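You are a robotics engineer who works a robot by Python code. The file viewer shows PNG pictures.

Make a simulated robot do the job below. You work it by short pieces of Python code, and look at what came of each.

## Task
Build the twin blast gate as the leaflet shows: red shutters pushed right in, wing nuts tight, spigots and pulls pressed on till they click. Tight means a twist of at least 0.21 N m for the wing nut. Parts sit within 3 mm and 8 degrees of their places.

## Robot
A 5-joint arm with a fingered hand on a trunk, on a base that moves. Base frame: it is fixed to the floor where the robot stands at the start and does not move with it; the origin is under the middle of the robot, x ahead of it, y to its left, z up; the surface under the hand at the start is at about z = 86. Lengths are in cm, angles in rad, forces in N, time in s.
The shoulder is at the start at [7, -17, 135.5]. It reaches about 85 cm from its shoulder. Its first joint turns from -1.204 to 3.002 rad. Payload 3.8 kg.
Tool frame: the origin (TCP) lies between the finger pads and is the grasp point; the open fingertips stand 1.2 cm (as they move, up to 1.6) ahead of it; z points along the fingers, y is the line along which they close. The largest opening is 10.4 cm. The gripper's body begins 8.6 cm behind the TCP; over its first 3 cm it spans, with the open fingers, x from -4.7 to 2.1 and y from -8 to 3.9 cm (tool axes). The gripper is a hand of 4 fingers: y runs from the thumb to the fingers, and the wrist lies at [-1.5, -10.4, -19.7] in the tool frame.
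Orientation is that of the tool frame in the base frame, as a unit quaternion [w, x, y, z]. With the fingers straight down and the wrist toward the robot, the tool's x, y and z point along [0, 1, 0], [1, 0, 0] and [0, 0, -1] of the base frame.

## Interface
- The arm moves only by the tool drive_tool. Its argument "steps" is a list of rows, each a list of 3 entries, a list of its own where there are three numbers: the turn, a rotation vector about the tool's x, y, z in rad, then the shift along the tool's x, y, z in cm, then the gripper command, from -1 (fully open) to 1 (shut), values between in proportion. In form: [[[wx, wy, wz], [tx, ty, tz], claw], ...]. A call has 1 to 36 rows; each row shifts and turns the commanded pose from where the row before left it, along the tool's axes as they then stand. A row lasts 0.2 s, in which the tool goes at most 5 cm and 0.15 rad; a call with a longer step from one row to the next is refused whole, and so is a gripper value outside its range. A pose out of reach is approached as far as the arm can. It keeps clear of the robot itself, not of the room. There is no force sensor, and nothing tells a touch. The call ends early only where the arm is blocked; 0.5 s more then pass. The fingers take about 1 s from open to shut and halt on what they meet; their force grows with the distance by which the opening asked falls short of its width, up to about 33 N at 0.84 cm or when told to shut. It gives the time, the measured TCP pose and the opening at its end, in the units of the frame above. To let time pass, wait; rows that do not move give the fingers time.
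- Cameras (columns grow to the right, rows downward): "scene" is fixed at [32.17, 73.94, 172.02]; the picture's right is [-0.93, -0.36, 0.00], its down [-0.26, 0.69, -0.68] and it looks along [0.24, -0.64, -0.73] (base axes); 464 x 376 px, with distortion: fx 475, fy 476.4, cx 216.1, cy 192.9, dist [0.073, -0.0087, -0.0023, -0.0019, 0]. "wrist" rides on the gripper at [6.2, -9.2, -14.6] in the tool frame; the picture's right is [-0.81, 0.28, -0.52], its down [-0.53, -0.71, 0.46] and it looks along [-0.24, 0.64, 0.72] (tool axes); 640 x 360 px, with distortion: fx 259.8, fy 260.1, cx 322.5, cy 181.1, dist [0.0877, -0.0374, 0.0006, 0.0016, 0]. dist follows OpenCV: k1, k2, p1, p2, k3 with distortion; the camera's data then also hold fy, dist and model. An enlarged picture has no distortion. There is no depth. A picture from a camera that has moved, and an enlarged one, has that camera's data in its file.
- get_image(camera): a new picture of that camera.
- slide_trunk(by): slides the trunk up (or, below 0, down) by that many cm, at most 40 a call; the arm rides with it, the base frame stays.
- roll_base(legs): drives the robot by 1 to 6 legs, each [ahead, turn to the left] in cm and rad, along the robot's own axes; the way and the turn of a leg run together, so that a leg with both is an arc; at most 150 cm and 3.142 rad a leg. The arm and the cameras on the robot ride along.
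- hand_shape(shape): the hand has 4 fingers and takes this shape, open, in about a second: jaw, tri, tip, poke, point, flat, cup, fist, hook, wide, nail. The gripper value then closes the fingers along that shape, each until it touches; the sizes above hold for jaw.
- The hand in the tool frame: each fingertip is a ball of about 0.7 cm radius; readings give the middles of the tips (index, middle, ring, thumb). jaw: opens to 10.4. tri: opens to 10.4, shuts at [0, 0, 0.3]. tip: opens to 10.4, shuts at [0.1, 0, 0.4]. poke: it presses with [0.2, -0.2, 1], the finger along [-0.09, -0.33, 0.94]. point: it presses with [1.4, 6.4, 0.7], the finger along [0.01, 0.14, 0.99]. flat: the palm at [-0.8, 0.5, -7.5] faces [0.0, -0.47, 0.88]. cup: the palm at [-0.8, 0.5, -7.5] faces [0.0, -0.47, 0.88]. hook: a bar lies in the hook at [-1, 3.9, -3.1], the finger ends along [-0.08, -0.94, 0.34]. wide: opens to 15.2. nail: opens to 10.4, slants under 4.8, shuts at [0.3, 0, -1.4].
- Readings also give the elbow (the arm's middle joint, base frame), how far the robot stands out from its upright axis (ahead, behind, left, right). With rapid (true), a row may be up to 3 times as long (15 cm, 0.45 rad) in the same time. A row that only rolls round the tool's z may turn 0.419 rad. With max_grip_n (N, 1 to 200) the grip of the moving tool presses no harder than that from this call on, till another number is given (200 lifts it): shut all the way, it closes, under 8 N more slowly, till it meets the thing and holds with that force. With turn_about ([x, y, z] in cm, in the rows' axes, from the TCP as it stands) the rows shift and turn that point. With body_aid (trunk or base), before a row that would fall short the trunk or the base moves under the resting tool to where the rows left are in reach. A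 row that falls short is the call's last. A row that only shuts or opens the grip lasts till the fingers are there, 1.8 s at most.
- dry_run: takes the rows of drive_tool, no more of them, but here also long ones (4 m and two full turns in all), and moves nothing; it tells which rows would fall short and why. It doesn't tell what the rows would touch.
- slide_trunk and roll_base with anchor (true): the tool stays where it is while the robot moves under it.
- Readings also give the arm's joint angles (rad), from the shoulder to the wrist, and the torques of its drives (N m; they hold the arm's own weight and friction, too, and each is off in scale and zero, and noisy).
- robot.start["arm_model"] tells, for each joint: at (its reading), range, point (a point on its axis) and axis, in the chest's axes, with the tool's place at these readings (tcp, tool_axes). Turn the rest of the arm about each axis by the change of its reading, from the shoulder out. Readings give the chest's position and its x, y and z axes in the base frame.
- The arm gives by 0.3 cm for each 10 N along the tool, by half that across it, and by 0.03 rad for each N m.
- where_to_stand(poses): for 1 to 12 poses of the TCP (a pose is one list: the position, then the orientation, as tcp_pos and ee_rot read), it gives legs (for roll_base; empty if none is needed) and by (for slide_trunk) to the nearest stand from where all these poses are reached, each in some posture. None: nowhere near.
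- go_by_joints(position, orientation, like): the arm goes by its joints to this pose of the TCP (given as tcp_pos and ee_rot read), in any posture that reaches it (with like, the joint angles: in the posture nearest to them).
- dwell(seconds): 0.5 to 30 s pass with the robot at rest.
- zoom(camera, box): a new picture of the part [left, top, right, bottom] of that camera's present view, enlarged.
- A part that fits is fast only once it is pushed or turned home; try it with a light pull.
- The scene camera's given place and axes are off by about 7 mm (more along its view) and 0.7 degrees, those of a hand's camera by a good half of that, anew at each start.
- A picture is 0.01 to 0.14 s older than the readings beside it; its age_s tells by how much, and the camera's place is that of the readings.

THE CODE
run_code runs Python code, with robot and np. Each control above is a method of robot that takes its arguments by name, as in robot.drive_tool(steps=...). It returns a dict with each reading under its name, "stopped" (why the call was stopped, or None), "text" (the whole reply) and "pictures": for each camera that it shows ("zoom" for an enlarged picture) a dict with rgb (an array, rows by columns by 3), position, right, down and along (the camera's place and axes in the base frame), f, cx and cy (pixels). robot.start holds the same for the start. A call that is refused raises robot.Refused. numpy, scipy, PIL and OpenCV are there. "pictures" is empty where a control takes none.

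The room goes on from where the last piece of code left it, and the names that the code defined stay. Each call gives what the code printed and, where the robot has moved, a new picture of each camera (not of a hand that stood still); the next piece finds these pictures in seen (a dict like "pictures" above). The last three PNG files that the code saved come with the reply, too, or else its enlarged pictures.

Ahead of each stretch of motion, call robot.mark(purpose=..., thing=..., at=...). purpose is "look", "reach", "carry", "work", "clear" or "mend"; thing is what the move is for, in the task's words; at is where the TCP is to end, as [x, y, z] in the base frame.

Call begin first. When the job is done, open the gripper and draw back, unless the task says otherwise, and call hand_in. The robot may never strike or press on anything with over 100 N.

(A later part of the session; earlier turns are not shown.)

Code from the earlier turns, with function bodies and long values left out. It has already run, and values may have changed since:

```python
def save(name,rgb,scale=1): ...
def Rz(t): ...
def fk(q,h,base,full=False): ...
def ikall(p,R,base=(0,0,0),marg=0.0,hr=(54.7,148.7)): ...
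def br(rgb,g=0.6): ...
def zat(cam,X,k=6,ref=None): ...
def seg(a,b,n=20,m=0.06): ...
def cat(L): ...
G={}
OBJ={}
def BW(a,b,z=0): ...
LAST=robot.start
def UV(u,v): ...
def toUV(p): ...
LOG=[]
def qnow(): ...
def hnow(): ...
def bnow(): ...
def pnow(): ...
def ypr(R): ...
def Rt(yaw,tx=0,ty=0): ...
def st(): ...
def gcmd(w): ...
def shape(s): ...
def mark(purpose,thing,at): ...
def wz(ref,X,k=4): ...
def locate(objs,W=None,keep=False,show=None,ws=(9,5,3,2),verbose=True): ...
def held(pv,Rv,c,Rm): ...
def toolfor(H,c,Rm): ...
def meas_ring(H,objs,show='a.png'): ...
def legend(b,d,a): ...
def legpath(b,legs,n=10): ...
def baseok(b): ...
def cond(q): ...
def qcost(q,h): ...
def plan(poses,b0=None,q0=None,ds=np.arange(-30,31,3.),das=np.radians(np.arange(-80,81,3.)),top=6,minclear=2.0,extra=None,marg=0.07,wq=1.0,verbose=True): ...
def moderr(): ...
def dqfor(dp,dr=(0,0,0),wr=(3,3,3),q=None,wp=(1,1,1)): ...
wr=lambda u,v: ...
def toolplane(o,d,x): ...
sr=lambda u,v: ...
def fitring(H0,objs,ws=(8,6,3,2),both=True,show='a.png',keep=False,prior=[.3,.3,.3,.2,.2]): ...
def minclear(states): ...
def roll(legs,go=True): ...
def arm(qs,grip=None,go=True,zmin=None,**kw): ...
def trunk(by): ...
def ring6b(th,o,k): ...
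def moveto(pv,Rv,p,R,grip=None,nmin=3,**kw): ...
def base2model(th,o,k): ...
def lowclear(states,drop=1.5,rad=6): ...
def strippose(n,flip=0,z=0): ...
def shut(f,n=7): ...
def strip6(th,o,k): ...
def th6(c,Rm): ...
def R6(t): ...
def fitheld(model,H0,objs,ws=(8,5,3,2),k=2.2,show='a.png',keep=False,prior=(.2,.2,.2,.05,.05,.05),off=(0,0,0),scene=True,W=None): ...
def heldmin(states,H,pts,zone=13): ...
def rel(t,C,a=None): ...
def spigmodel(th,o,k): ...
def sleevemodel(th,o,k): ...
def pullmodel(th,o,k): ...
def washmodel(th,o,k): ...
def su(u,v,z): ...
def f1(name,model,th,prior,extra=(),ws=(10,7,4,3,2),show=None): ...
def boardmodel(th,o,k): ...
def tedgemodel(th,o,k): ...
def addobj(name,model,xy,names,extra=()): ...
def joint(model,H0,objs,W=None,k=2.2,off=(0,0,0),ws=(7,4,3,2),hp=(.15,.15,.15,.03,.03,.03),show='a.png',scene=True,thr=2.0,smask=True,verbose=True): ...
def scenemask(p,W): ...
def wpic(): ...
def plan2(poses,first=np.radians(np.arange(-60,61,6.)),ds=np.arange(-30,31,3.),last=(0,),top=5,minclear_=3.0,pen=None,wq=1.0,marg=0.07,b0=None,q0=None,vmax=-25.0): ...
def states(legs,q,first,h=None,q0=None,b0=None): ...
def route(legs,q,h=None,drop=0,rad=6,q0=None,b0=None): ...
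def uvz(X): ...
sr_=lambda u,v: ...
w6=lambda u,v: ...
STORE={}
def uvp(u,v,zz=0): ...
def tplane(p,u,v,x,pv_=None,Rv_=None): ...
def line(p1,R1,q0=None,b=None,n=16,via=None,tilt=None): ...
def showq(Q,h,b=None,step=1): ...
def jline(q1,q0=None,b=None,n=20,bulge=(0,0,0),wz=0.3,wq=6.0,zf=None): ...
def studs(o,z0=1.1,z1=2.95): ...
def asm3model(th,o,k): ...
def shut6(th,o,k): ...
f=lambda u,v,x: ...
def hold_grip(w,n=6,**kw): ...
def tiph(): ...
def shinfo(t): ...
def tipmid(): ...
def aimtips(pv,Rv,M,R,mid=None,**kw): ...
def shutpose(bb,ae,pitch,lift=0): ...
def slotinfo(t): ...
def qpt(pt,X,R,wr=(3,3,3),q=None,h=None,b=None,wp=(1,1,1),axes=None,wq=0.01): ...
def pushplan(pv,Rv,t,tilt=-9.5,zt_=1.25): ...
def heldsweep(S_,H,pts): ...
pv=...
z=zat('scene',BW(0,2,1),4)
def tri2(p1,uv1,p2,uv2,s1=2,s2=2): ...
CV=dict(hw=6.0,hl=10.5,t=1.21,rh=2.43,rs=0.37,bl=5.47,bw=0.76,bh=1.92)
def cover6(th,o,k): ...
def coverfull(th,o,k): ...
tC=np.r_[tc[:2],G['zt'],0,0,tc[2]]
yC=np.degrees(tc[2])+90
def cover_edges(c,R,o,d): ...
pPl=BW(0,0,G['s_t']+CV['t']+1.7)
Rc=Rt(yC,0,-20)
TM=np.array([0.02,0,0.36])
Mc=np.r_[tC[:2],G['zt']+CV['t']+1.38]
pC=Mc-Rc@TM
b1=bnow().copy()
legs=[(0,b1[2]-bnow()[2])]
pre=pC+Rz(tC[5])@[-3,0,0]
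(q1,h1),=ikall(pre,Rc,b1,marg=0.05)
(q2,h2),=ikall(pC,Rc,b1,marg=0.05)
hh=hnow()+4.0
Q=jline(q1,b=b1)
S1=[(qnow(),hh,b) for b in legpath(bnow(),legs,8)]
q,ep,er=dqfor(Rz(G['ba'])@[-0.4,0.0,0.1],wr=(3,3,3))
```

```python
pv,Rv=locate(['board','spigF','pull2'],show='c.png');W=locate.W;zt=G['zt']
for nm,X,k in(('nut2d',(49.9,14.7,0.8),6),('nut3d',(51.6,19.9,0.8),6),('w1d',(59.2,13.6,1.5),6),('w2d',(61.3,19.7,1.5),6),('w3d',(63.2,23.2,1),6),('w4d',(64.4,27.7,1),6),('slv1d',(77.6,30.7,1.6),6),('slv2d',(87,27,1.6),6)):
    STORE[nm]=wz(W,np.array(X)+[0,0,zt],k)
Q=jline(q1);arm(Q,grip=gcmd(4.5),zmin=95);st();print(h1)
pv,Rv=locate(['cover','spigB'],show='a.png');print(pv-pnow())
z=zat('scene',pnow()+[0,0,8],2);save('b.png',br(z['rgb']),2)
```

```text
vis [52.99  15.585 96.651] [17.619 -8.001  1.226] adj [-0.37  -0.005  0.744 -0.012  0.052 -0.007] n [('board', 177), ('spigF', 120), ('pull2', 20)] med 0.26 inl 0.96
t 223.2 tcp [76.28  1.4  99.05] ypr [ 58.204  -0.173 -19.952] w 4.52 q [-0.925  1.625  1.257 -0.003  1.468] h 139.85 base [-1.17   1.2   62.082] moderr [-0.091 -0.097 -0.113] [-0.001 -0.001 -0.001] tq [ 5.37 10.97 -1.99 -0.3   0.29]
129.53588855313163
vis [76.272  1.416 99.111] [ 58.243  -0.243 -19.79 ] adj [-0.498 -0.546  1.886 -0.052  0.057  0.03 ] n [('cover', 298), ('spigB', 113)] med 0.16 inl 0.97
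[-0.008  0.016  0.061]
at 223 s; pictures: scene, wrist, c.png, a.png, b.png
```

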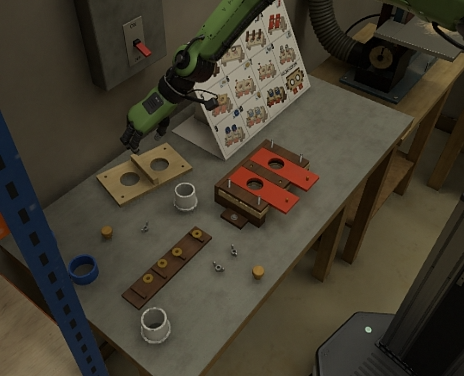

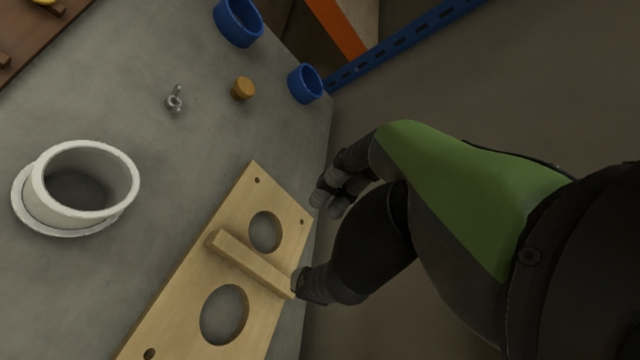

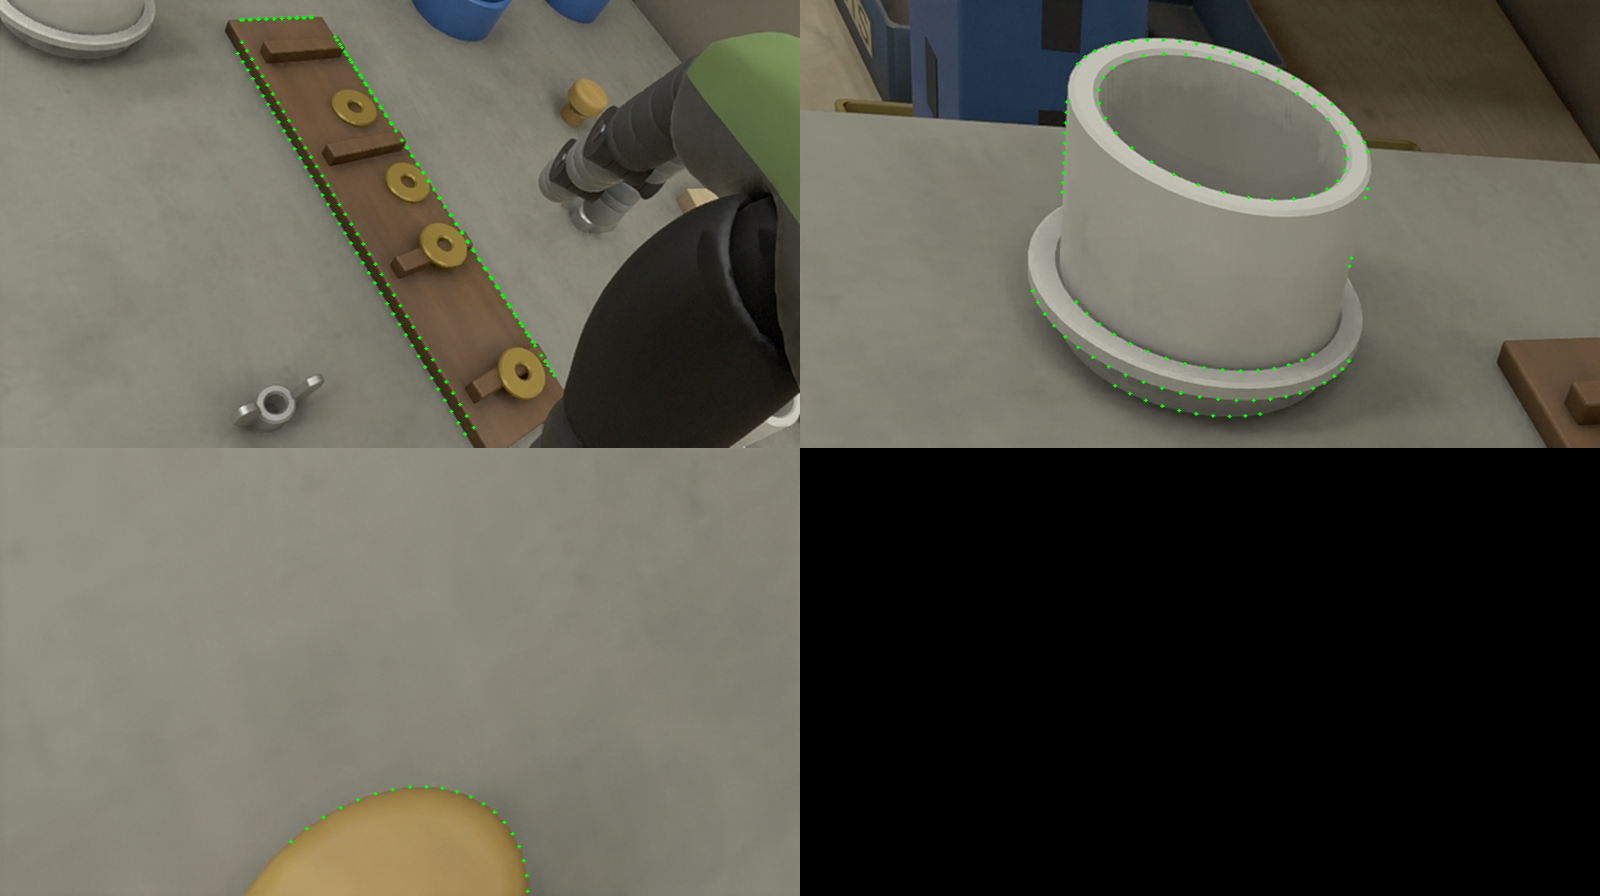

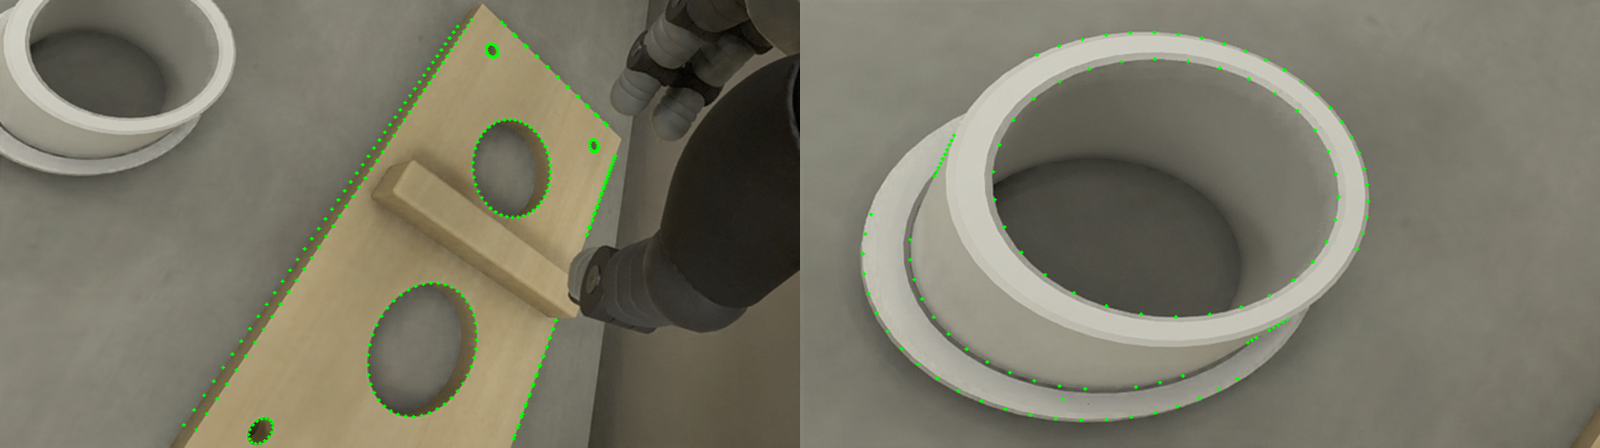

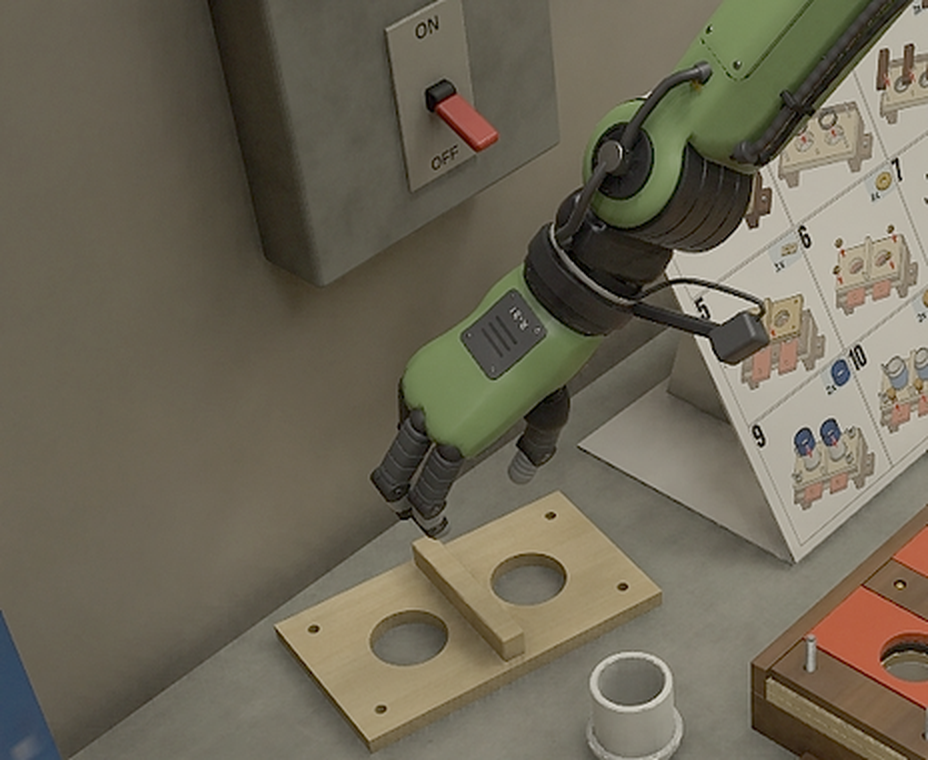

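```python
W=locate.W
for nm,X,k in(('nut1e',(71,15.8,0.8),6),('pull1e',(77.5,20.8,1.2),6),('slv1e',(77.6,30.7,1.6),5),('slv2e',(87,27,1.6),6)):
    STORE[nm]=wz(W,np.array(X)+[0,0,zt],k)
save('c.png',np.hstack([br(STORE['slv1e']['rgb']),br(STORE['slv2e']['rgb'])]))
trunk(-8.5);pv,Rv=locate(['cover','spigB'])
dz=moveto(pv,Rv,pC,Rc,nmin=4);print(dz)
pv,Rv=locate(['cover','spigB'],show='a.png')
def tipsin(t,idx=(0,1,3)):
    ft=np.array(LAST['fingertips']);T=((ft[list(idx)]@Rv.T+pv)-t[:3])@R6(t);print('tips in part frame',T.round(2).tolist());return T
T=tipsin(tC)
```

```text
vis [76.37   1.41  90.608] [ 58.007  -0.14  -19.975] adj [-0.874 -1.076  1.255  0.034  0.104  0.036] n [('cover', 161), ('spigB', 117)] med 0.35 inl 0.95
-3.611467880735944
vis [78.929 -0.173 92.409] [ 58.058  -0.206 -19.896] adj [-0.946 -1.766  1.196 -0.02  -0.033  0.001] n [('cover', 252), ('spigB', 81)] med 0.16 inl 0.96
tips in part frame [[-0.79, 3.04, 5.86], [0.86, 3.04, 6.49], [-0.02, -3.12, 6.25]]
at 226 s; pictures: scene, wrist, c.png, a.png
```

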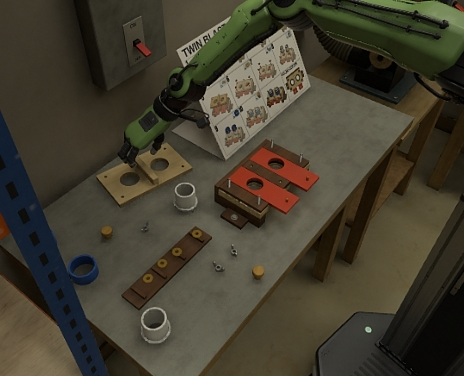

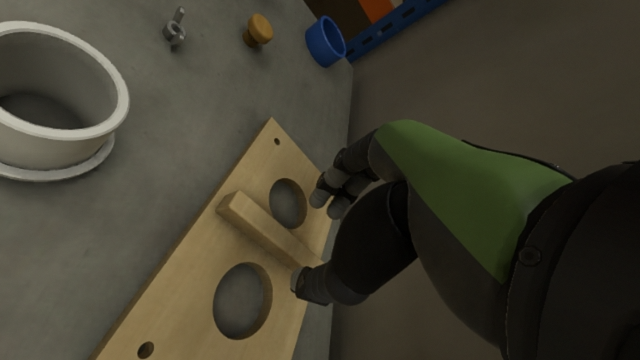

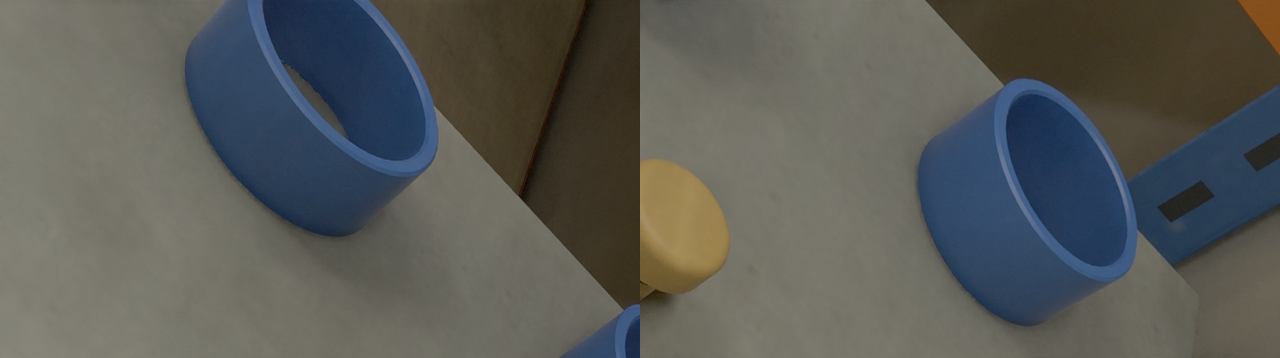

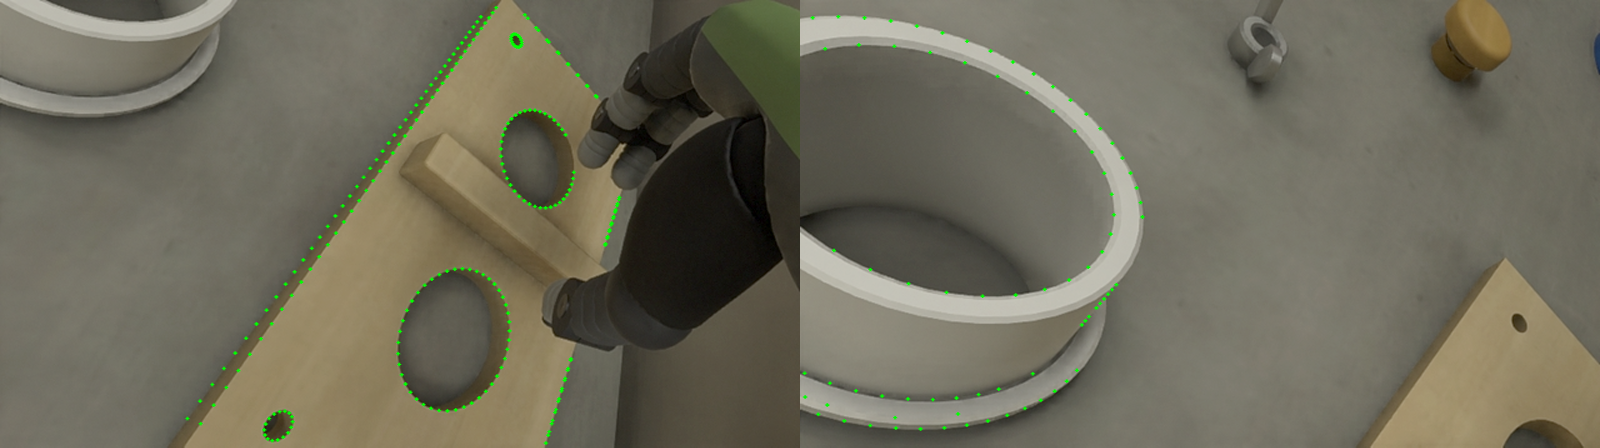

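```python
trunk(-3.6);shut(25,5);st();print(LAST['fingertips'])
pv,Rv=locate(['cover','spigB'],show='a.png');T=tipsin(tC)
H=held(pv,Rv,tC[:3],R6(tC))
z=zat('scene',pC,5);save('b.png',br(z['rgb']),2)
```

```text
t 230.1 tcp [78.85 -0.25 88.76] ypr [ 58.006  -0.318 -19.91 ] w 0.95 q [-0.932  1.644  1.134  0.115  1.492] h 127.66 base [-1.23   1.16  62.082] moderr [-0.103 -0.013 -0.042] [0.001 0.    0.001] tq [ 5.49 11.28 -2.64 -0.26  0.28]
[[0.86, 1.2, 0.38], [-0.83, 1.26, 0.36], [-2.5, -0.5, -6.43], [0.08, -1.25, 0.31]]
vis [78.923 -0.126 88.83 ] [ 58.201  -0.271 -20.045] adj [ 0.457 -1.854  4.678 -0.04   0.149  0.047] n [('cover', 180), ('spigB', 65)] med 0.27 inl 0.95
tips in part frame [[-0.84, 1.24, 2.3], [0.75, 1.3, 2.9], [-0.12, -1.21, 2.62]]
at 230 s; pictures: scene, wrist, a.png, b.png
```

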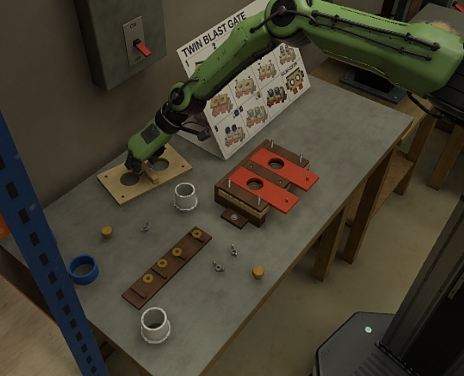

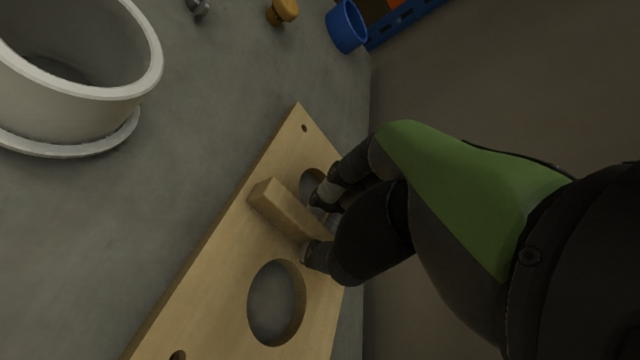

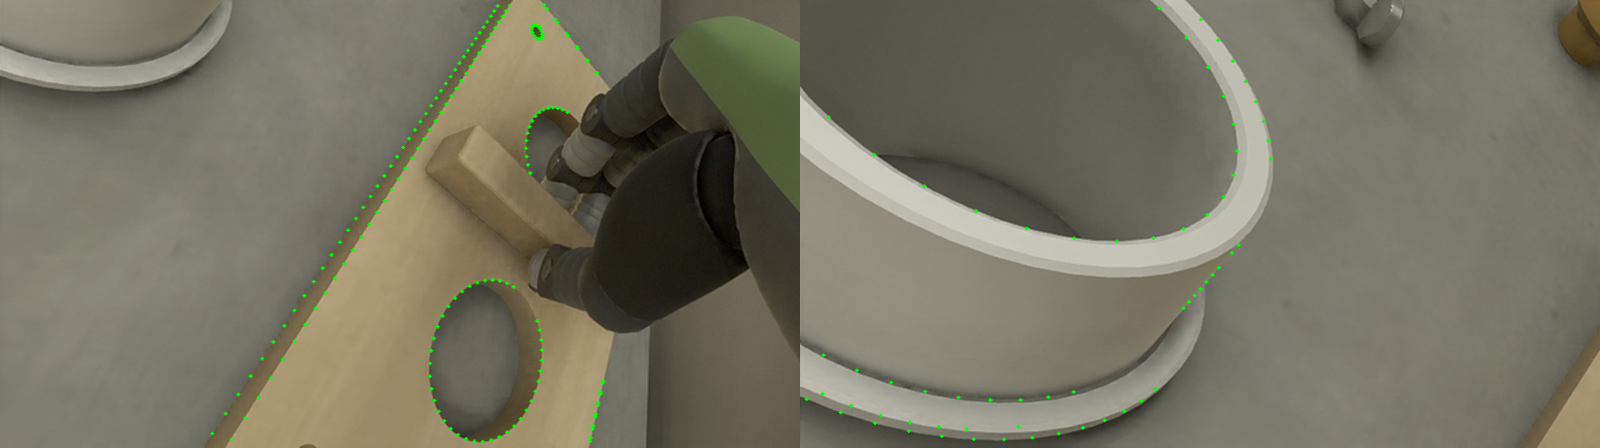

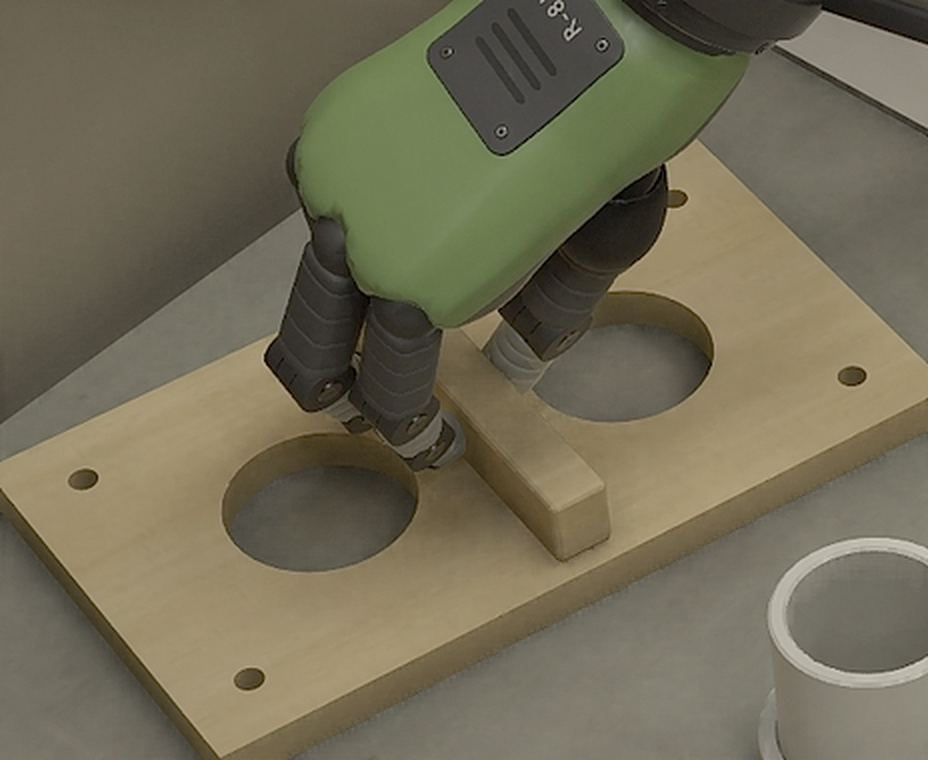

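```python
CPT=[(a,b,0) for a in(-6,-3,0,3,6) for b in np.linspace(-10.5,10.5,9)]
ITEMS={'spigB':((65.3,5.5),2.9,5.45),'spigF':((57.64,37.35),2.9,5.45),'slv1':((77.6,30.7),3,3.4),'slv2':((87,27),3,3.4),'pull1':((77.5,20.8),1.3,2.5),'pull2':((43.17,18.48),1.3,2.5)}
def sweep(S_,H,pts,rad=1.5):
    res={}
    def put(k,v): res[k]=min(res.get(k,99),round(float(v),1))
    A=Rz(G['ba']).T;B0=BW(0,0,0)
    for s in S_:
        p_,R_=fk(*s);P=(np.array(pts)@H[1].T+H[0])@R_.T+p_
        for x in P:
            u,v=toUV(x);z=x[2]-zt;put('table',z);put('wall',56-v)
            lf=(30.75+0.565*z-v)*0.87;put('leaflet',max(lf,u-9.6))
            ab=A@(x-B0)
            if -11-rad<ab[0]<7.2+rad and abs(ab[1])<10.5+rad: put('asm',ab[2]-ASMTOP[0])
            for k,(c_,r_,top) in ITEMS.items():
                if np.linalg.norm(x[:2]-c_)<r_+rad: put(k,z-top)
    return res
ASMTOP=[3.3]
cP=BW(0,0,G['s_t']);RP=Rz(G['ba']);p,R=toolfor(H,cP,RP);print(p,ypr(R))
b2=bnow().copy();b2[2]=np.radians(29);(qP,hP),=ikall(p,R,b2,marg=0.05);print(qP,hP)
hh=hnow()+7.0;Q=jline(qP,zf=lambda s:s**0.8);showq(Q,hh,None,2)
S_=[(q,hh,bnow()) for q in Q]+[(qP,hh,b) for b in legpath(bnow(),[(0,b2[2]-bnow()[2])],14)]
print(minclear([(qnow(),hh,bnow())]+S_),sweep(S_,H,CPT))
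```

```text
[49.125 -5.764 94.662] [ 72.238  -0.271 -20.045]
[-0.8    1.886  2.28  -0.481  1.101] 128.7472289187858
[26.6 41.5] z 9.0 [ 60.   0. -19.] [-0.94  1.64  1.19  0.1   1.47] 5.7 lever
[27.9 37.7] z 7.5 [ 64.   2. -18.] [-0.94  1.65  1.3   0.05  1.44] 8.4 lever
[29.2 33.7] z 6.5 [ 68.   3. -17.] [-0.95  1.66  1.41 -0.01  1.4 ] 11.5 lever
[30.4 29.7] z 5.9 [ 72.   3. -16.] [-0.95  1.68  1.53 -0.08  1.35] 14.8 lever
[31.6 25.7] z 5.8 [ 76.   4. -16.] [-0.95  1.69  1.65 -0.16  1.31] 17.9 leaflet
[32.7 21.7] z 6.3 [ 81.   4. -17.] [-0.94  1.72  1.77 -0.24  1.27] 21.1 leaflet
[33.9 17.7] z 7.2 [ 85.   4. -17.] [-0.92  1.75  1.89 -0.32  1.23] 24.4 lever
[34.9 13.6] z 8.7 [ 91.   3. -18.] [-0.9   1.78  2.01 -0.39  1.19] 24.5 upright
[36.   9.7] z 10.8 [ 96.   2. -19.] [-0.87  1.82  2.12 -0.44  1.15] 23.7 upright
[36.9  5.7] z 13.3 [102.   1. -20.] [-0.83  1.86  2.23 -0.47  1.12] 23.4 upright
(np.float64(4.350441969886548), 'lever') {'table': 1.8, 'wall': 6.3, 'leaflet': 5.4, 'spigB': -2.8, 'asm': -4.7, 'pull2': 4.4}
at 230 s; pictures: none, as the robot has not moved
```

```python
hh=hnow()+12.5;ud=np.r_[UV(1,0)[:2]-UV(0,0)[:2],0]
Q=jline(qP,zf=lambda s:s**0.8,bulge=ud*2.0,wz=0.5);showq(Q,hh,None,3)
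S_=[(q,hh,bnow()) for q in Q]+[(qP,hh,b) for b in legpath(bnow(),[(0,b2[2]-bnow()[2])],14)]
print([minclear([(qnow(),hnow()+d,bnow())]) for d in(4,8,12.5)],sweep(S_,H,CPT))
```

```text
[27.  41.6] z 14.9 [ 60.   0. -19.] [-0.93  1.65  1.18  0.11  1.48] 5.1 lever
[30.  35.9] z 13.6 [ 67.   1. -17.] [-0.92  1.67  1.34  0.06  1.42] 9.5 lever
[32.6 29.9] z 13.1 [ 73.   1. -17.] [-0.91  1.69  1.52 -0.06  1.36] 14.7 lever
[34.7 23.8] z 13.5 [ 79.   1. -18.] [-0.89  1.72  1.73 -0.23  1.28] 20.6 lever
[36.1 17.7] z 14.8 [ 85.   1. -20.] [-0.87  1.76  1.92 -0.37  1.22] 23.4 upright
[36.9 11.6] z 16.8 [ 93.   1. -21.] [-0.85  1.81  2.09 -0.46  1.16] 22.8 upright
[37.3  5.7] z 19.3 [102.   0. -20.] [-0.82  1.87  2.24 -0.48  1.12] 23.0 upright
[(np.float64(4.598835674037298), 'lever'), (np.float64(3.9944839173927527), 'lever'), (np.float64(3.5845569124201244), 'lever')] {'table': 9.5, 'wall': 6.3, 'leaflet': 5.8, 'spigB': 4.6, 'asm': 2.2, 'pull1': 7.0, 'pull2': 12.0}
at 230 s; pictures: none, as the robot has not moved
```

```python
mark('carry','cover plate',p)
trunk(11.8);st();print(LAST['fingertips'])
pv,Rv,t,H=joint(cover6,H,['spigB'],k=1.5,hp=(0.2,0.2,0.2,0.03,0.03,0.03),ws=(14,9,6,4,3,2),show='a.png');print(np.degrees(t[3:]),t[2]-zt)
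```

```text
t 232.0 tcp [ 78.92  -0.25 100.67] ypr [ 58.052   0.053 -19.9  ] w 0.94 q [-0.937  1.649  1.136  0.112  1.497] h 139.54 base [-1.24   1.2   62.082] moderr [-0.002 -0.114 -0.006] [-0.001  0.003  0.002] tq [ 5.43 11.67 -2.7  -0.42  0.25]
[[0.86, 1.2, 0.38], [-0.8, 1.33, 0.3], [-2.5, -0.5, -6.43], [0.08, -1.25, 0.31]]
hand [ 78.883  -0.158 100.64 ] [ 57.948  -0.095 -19.875] adj [ 0.522  0.612 -0.416 -0.039 -0.09   0.033] | hold [ 0.874 -0.106  2.816] moved [ 0.006 -0.052 -0.007] [ 0.965 -0.168  0.014]
  fit [('spigB', 75, 0.27)] [(182, 0.22), (219, 0.23)]
[ -0.912   0.578 -32.624] 11.814082864282582
at 232 s; pictures: scene, wrist, a.png
```

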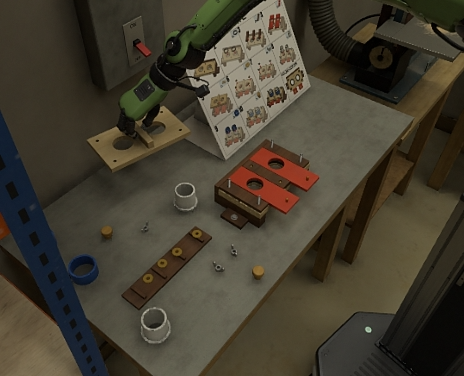

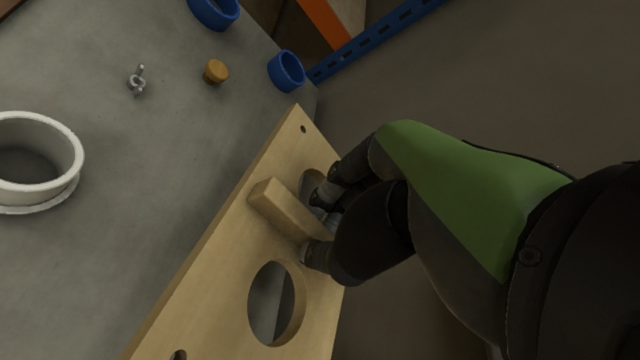

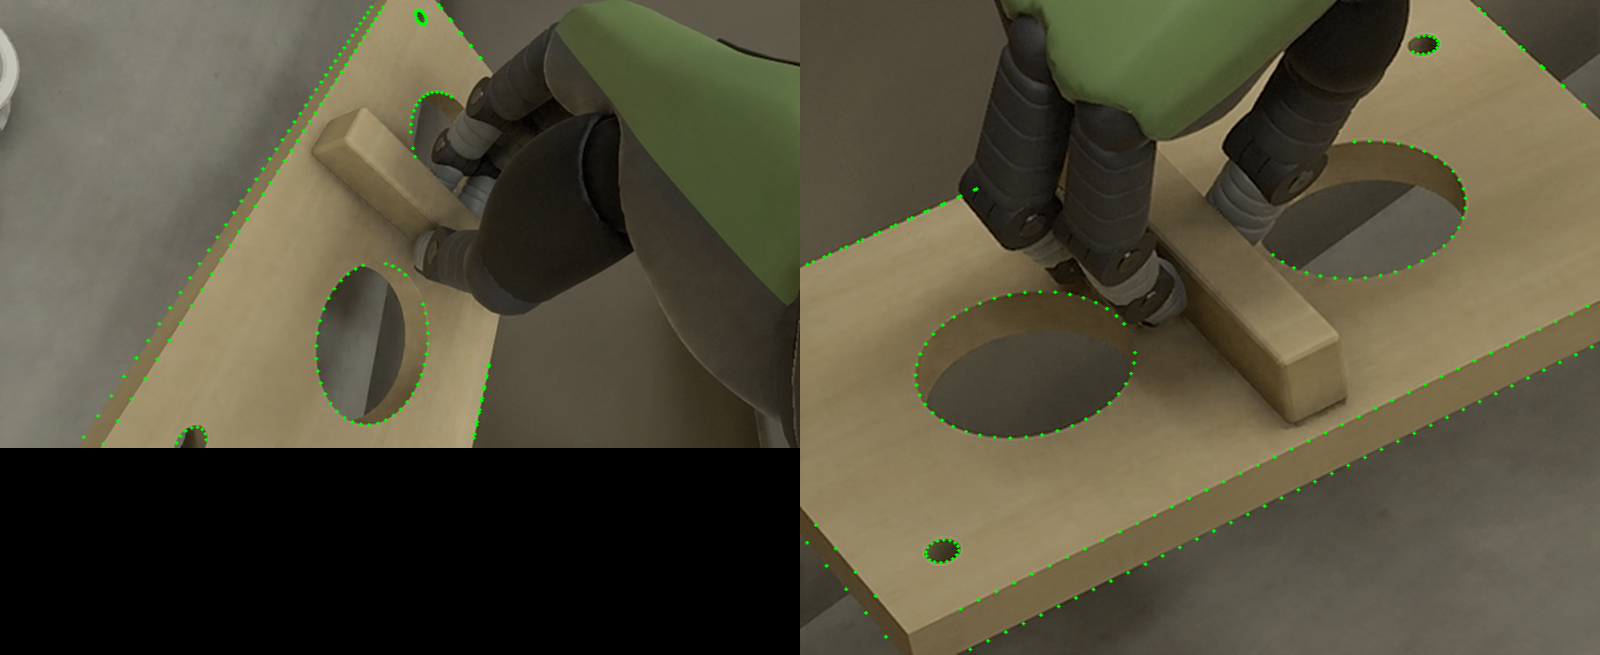

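```python
p,R=toolfor(H,cP,RP);(qP,hP),=ikall(p,R,b2,marg=0.05)
Q=jline(qP,zf=lambda s:s**0.8,bulge=ud*2.0,wz=0.5);arm(Q,vmax=3.2);st()
roll([(0,b2[2]-bnow()[2])]);st()
def asm4model(th,o,k):
    return cat(studs(o)+[seg(BW(-6.005,-10.5),BW(-6.005,10.5),30)])
OBJ['asm4']=(asm4model,['bx','by','bz'])
pv,Rv,t,H=joint(cover6,H,['asm3','shutR','shutL','pull2','board'],k=1.5,hp=(0.2,0.2,0.2,0.03,0.03,0.03),ws=(14,9,6,4,3,2),show='a.png');print(rel(t,cP))
```

```text
Traceback (most recent call last):
  File "code190", line 2, in <module>
    Q=jline(qP,zf=lambda s:s**0.8,bulge=ud*2.0,wz=0.5);arm(Q,vmax=3.2);st()
                                                       ~~~^^^^^^^^^^^^
  File "code72", line 26, in arm
    assert min(zs)>=(min(zs[0],zs[-1])-1.0 if zmin is None else zmin),('arm dips',min(zs),zs[0],zs[-1])
           ^^^^^^^^^^^^^^^^^^^^^^^^^^^^^^^^^^^^^^^^^^^^^^^^^^^^^^^^^^
AssertionError: ('arm dips', np.float64(98.33125911598867), np.float64(100.67560992388168), np.float64(105.36056712583824))
at 232 s; pictures: none, as the robot has not moved
```

```python
S_=[(q,hnow(),bnow()) for q in Q]+[(qP,hnow(),b) for b in legpath(bnow(),[(0,b2[2]-bnow()[2])],14)];sw=sweep(S_,H,CPT);print(sw)
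assert min(sw.values())>1.0
arm(Q,vmax=3.2,zmin=98);st()
roll([(0,b2[2]-bnow()[2])]);st()
def asm4model(th,o,k):
    return cat(studs(o)+[seg(BW(-6.005,-10.5),BW(-6.005,10.5),30)])
OBJ['asm4']=(asm4model,['bx','by','bz'])
pv,Rv,t,H=joint(cover6,H,['asm3','shutR','shutL','pull2','board'],k=1.5,hp=(0.2,0.2,0.2,0.03,0.03,0.03),ws=(14,9,6,4,3,2),show='a.png');print(rel(t,cP))
```

```text
{'table': 8.8, 'wall': 6.3, 'leaflet': 5.8, 'spigB': 4.0, 'asm': 1.8, 'pull1': 6.3, 'pull2': 11.4}
t 235.8 tcp [ 44.96  22.93 105.42] ypr [105.791  -0.895 -19.544] w 0.85 q [-0.794  1.868  2.269 -0.454  1.086] h 139.62 base [-1.21   1.12  62.082] moderr [ 0.156  0.04  -0.049] [-0.002  0.001 -0.001] tq [8.09 7.62 0.87 0.1  0.26]
t 237.9 tcp [ 49.32  -5.75 105.38] ypr [ 72.427  -1.056 -19.656] w 0.85 q [-0.792  1.864  2.271 -0.459  1.084] h 139.64 base [-1.2    1.14  29.021] moderr [ 0.047 -0.024 -0.155] [ 0.     0.003 -0.003] tq [ 7.64  8.57  1.37 -0.06  0.3 ]
hand [ 49.158  -5.842 105.421] [ 72.512  -1.055 -19.586] adj [ 0.96   1.028 -0.287 -0.16   0.003 -0.001] | hold [ 0.988 -0.113  2.877] moved [ 0.114 -0.007  0.061] [ 0.546  1.831 -0.758]
  fit [('asm3', 117, 0.47), ('shutR', 91, 0.33), ('shutL', 110, 0.76), ('pull2', 60, 0.25), ('board', 88, 0.15)] [(182, 0.28), (215, 0.43)]
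('off(a,b,z)', array([-0.063, -0.08 , 10.665]), 'tilt', array([-0.909,  2.103]), 'yaw', np.float64(0.5))
at 238 s; pictures: scene, wrist, a.png
```

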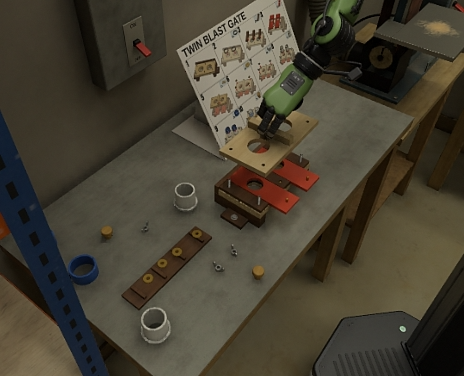

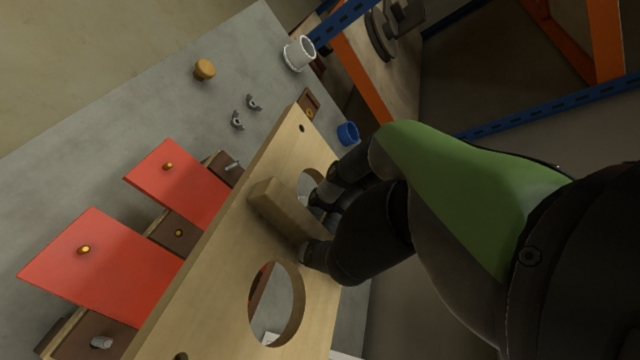

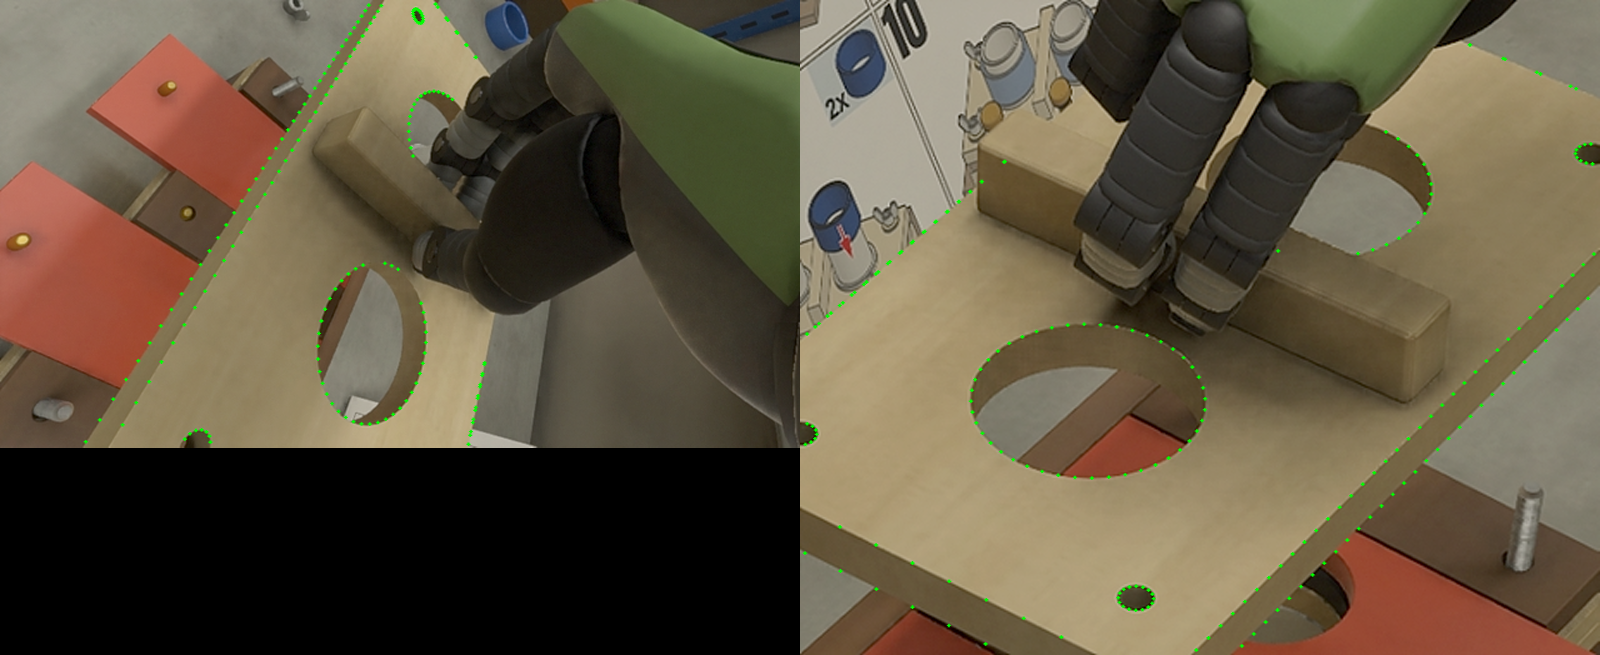

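```python
def holes(t):
    R=R6(t);A=Rz(G['ba']).T
    for nm,a,b in(('FL',-4.2,8.707),('FR',-4.2,-8.707),('BL',4.2,8.707),('BR',4.2,-8.707)):
        print(nm,(A@(t[:3]+R@[a,b,0]-BW(a,b,3.3))).round(2),end=' ')
    print()
p,R=toolfor(H,cP,RP);dz=moveto(pv,Rv,p,R,nmin=2);print(dz)
trunk(dz+3.0);st()
LMc=['asm4','shutR','shutL','pull2']
for off in((0,5,0),(0,-5,0)):
    pv,Rv,t,H=joint(cover6,H,LMc,k=1.5,off=off,hp=(0.2,0.2,0.2,0.03,0.03,0.03),ws=(10,6,4,3,2),show='a.png' if off[1]>0 else 'b.png');print(rel(t,cP));holes(t)
```

```text
-11.145188386524211
t 240.3 tcp [49.18 -5.65 97.77] ypr [ 72.24   -2.129 -21.848] w 0.85 q [-0.771  1.812  2.3   -0.508  1.028] h 131.63 base [-1.31   1.12  29.064] moderr [ 0.048  0.014 -0.209] [-0.001  0.     0.002] tq [6.89 7.9  1.17 0.12 0.19]
hand [49.045 -5.78  97.814] [ 72.076  -2.063 -21.651] adj [-0.041  0.753  1.944 -0.039 -0.009  0.125] | hold [ 0.991 -0.068  2.884] moved [0.003 0.045 0.007] [ 0.074 -0.013  0.107]
  fit [('asm4', 12, 1.3), ('shutR', 100, 0.36), ('shutL', 87, 0.79), ('pull2', 59, 0.47)] [(144, 0.27), (236, 0.36)]
('off(a,b,z)', array([-0.08 ,  0.043,  3.056]), 'tilt', array([0.104, 0.035]), 'yaw', np.float64(-0.12))
FL [-0.06  0.05  0.64] FR [-0.1   0.05  0.61] BL [-0.06  0.03  0.63] BR [-0.1   0.03  0.6 ] 
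hand [49.054 -5.773 97.797] [ 72.083  -2.08  -21.638] adj [ 0.32   0.874  2.082 -0.031 -0.001  0.107] | hold [ 0.986 -0.096  2.886] moved [-0.004 -0.027  0.003] [ 0.014 -0.018 -0.032]
  fit [('asm4', 11, 1.04), ('shutR', 100, 0.35), ('shutL', 87, 0.79), ('pull2', 60, 0.46)] [(184, 0.24), (234, 0.41)]
('off(a,b,z)', array([-0.07 ,  0.027,  3.036]), 'tilt', array([0.097, 0.03 ]), 'yaw', np.float64(-0.08))
FL [-0.06  0.03  0.62] FR [-0.08  0.03  0.59] BL [-0.06  0.02  0.61] BR [-0.08  0.02  0.58]
at 240 s; pictures: scene, wrist, a.png, b.png
```

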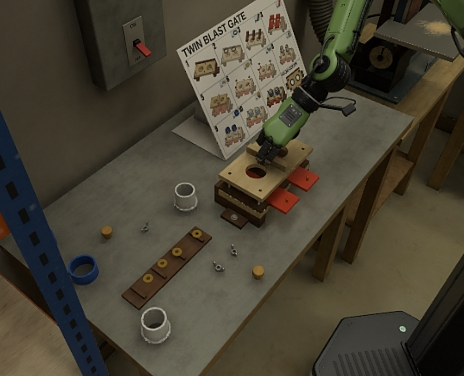

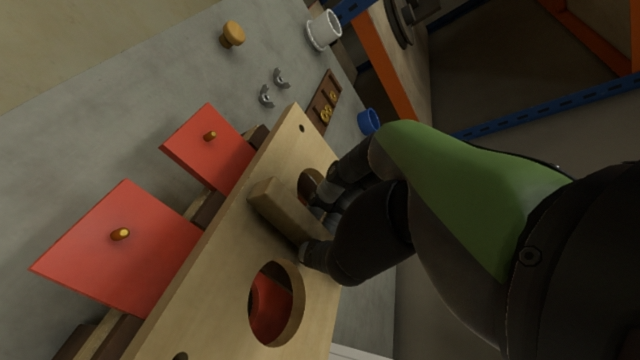

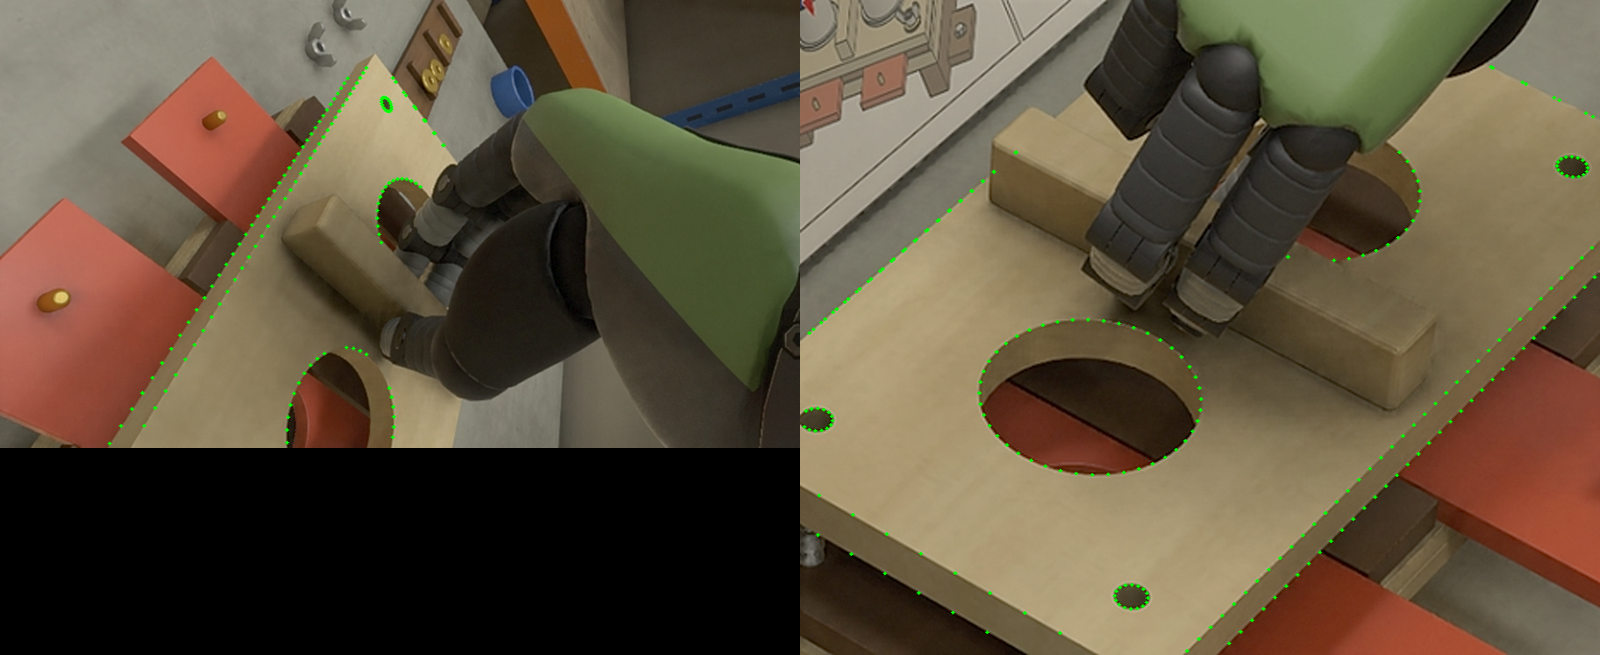

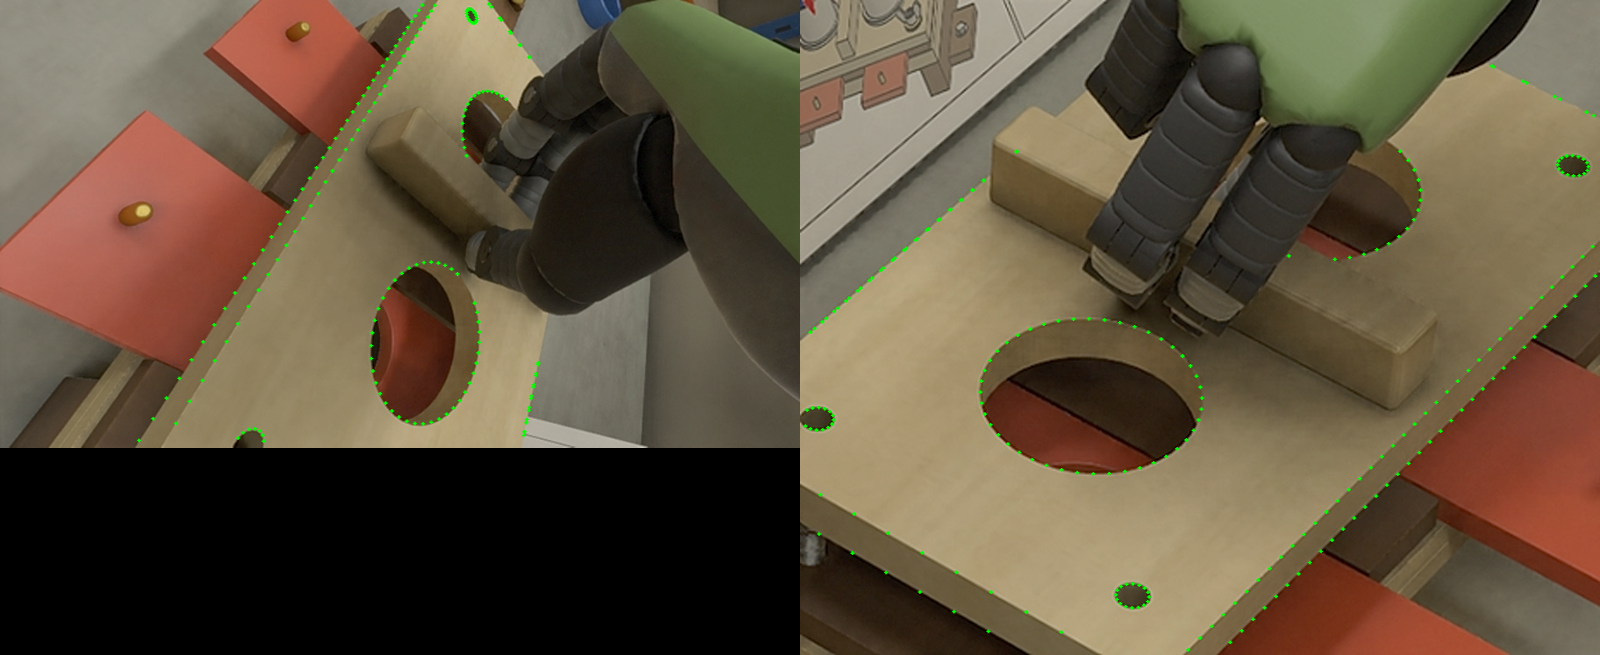

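```python
q,ep,er=dqfor(Rz(G['ba'])@[0.06,-0.02,0],wr=(30,30,30),wp=(1,1,0.003));arm(q,nmin=1)
trunk(-1.3);st()
pv,Rv,t,H2=joint(cover6,H,LMc,k=1.5,off=(0,-3,0),hp=(0.3,0.3,0.3,0.05,0.05,0.05),ws=(12,8,6,4,3,2),show='a.png');print(rel(t,cP));holes(t)
```

```text
t 242.7 tcp [49.16 -5.49 96.93] ypr [ 71.816  -2.379 -22.163] w 0.99 q [-0.766  1.824  2.306 -0.52   1.044] h 130.24 base [-1.34   1.1   29.026] moderr [-0.084  0.08   0.012] [ 0.002 -0.002  0.002] tq [0.24 5.86 1.96 1.24 0.3 ]
hand [49.049 -5.646 96.922] [ 71.736  -2.333 -21.992] adj [ 0.445  1.132  1.242 -0.058 -0.064  0.027] | hold [ 0.846 -0.342  2.688] moved [-0.14  -0.246 -0.198] [1.722 0.087 3.04 ]
  fit [('asm4', 16, 1.4), ('shutR', 100, 0.44), ('shutL', 90, 0.89), ('pull2', 59, 0.44)] [(183, 0.21), (228, 0.41)]
('off(a,b,z)', array([-0.039, -0.098,  2.388]), 'tilt', array([-0.117, -0.101]), 'yaw', np.float64(-3.9))
FL [ 0.56  0.17 -0.07] FR [-0.62  0.21 -0.04] BL [ 0.54 -0.4  -0.06] BR [-0.64 -0.36 -0.02]
at 243 s; pictures: scene, wrist, a.png
```

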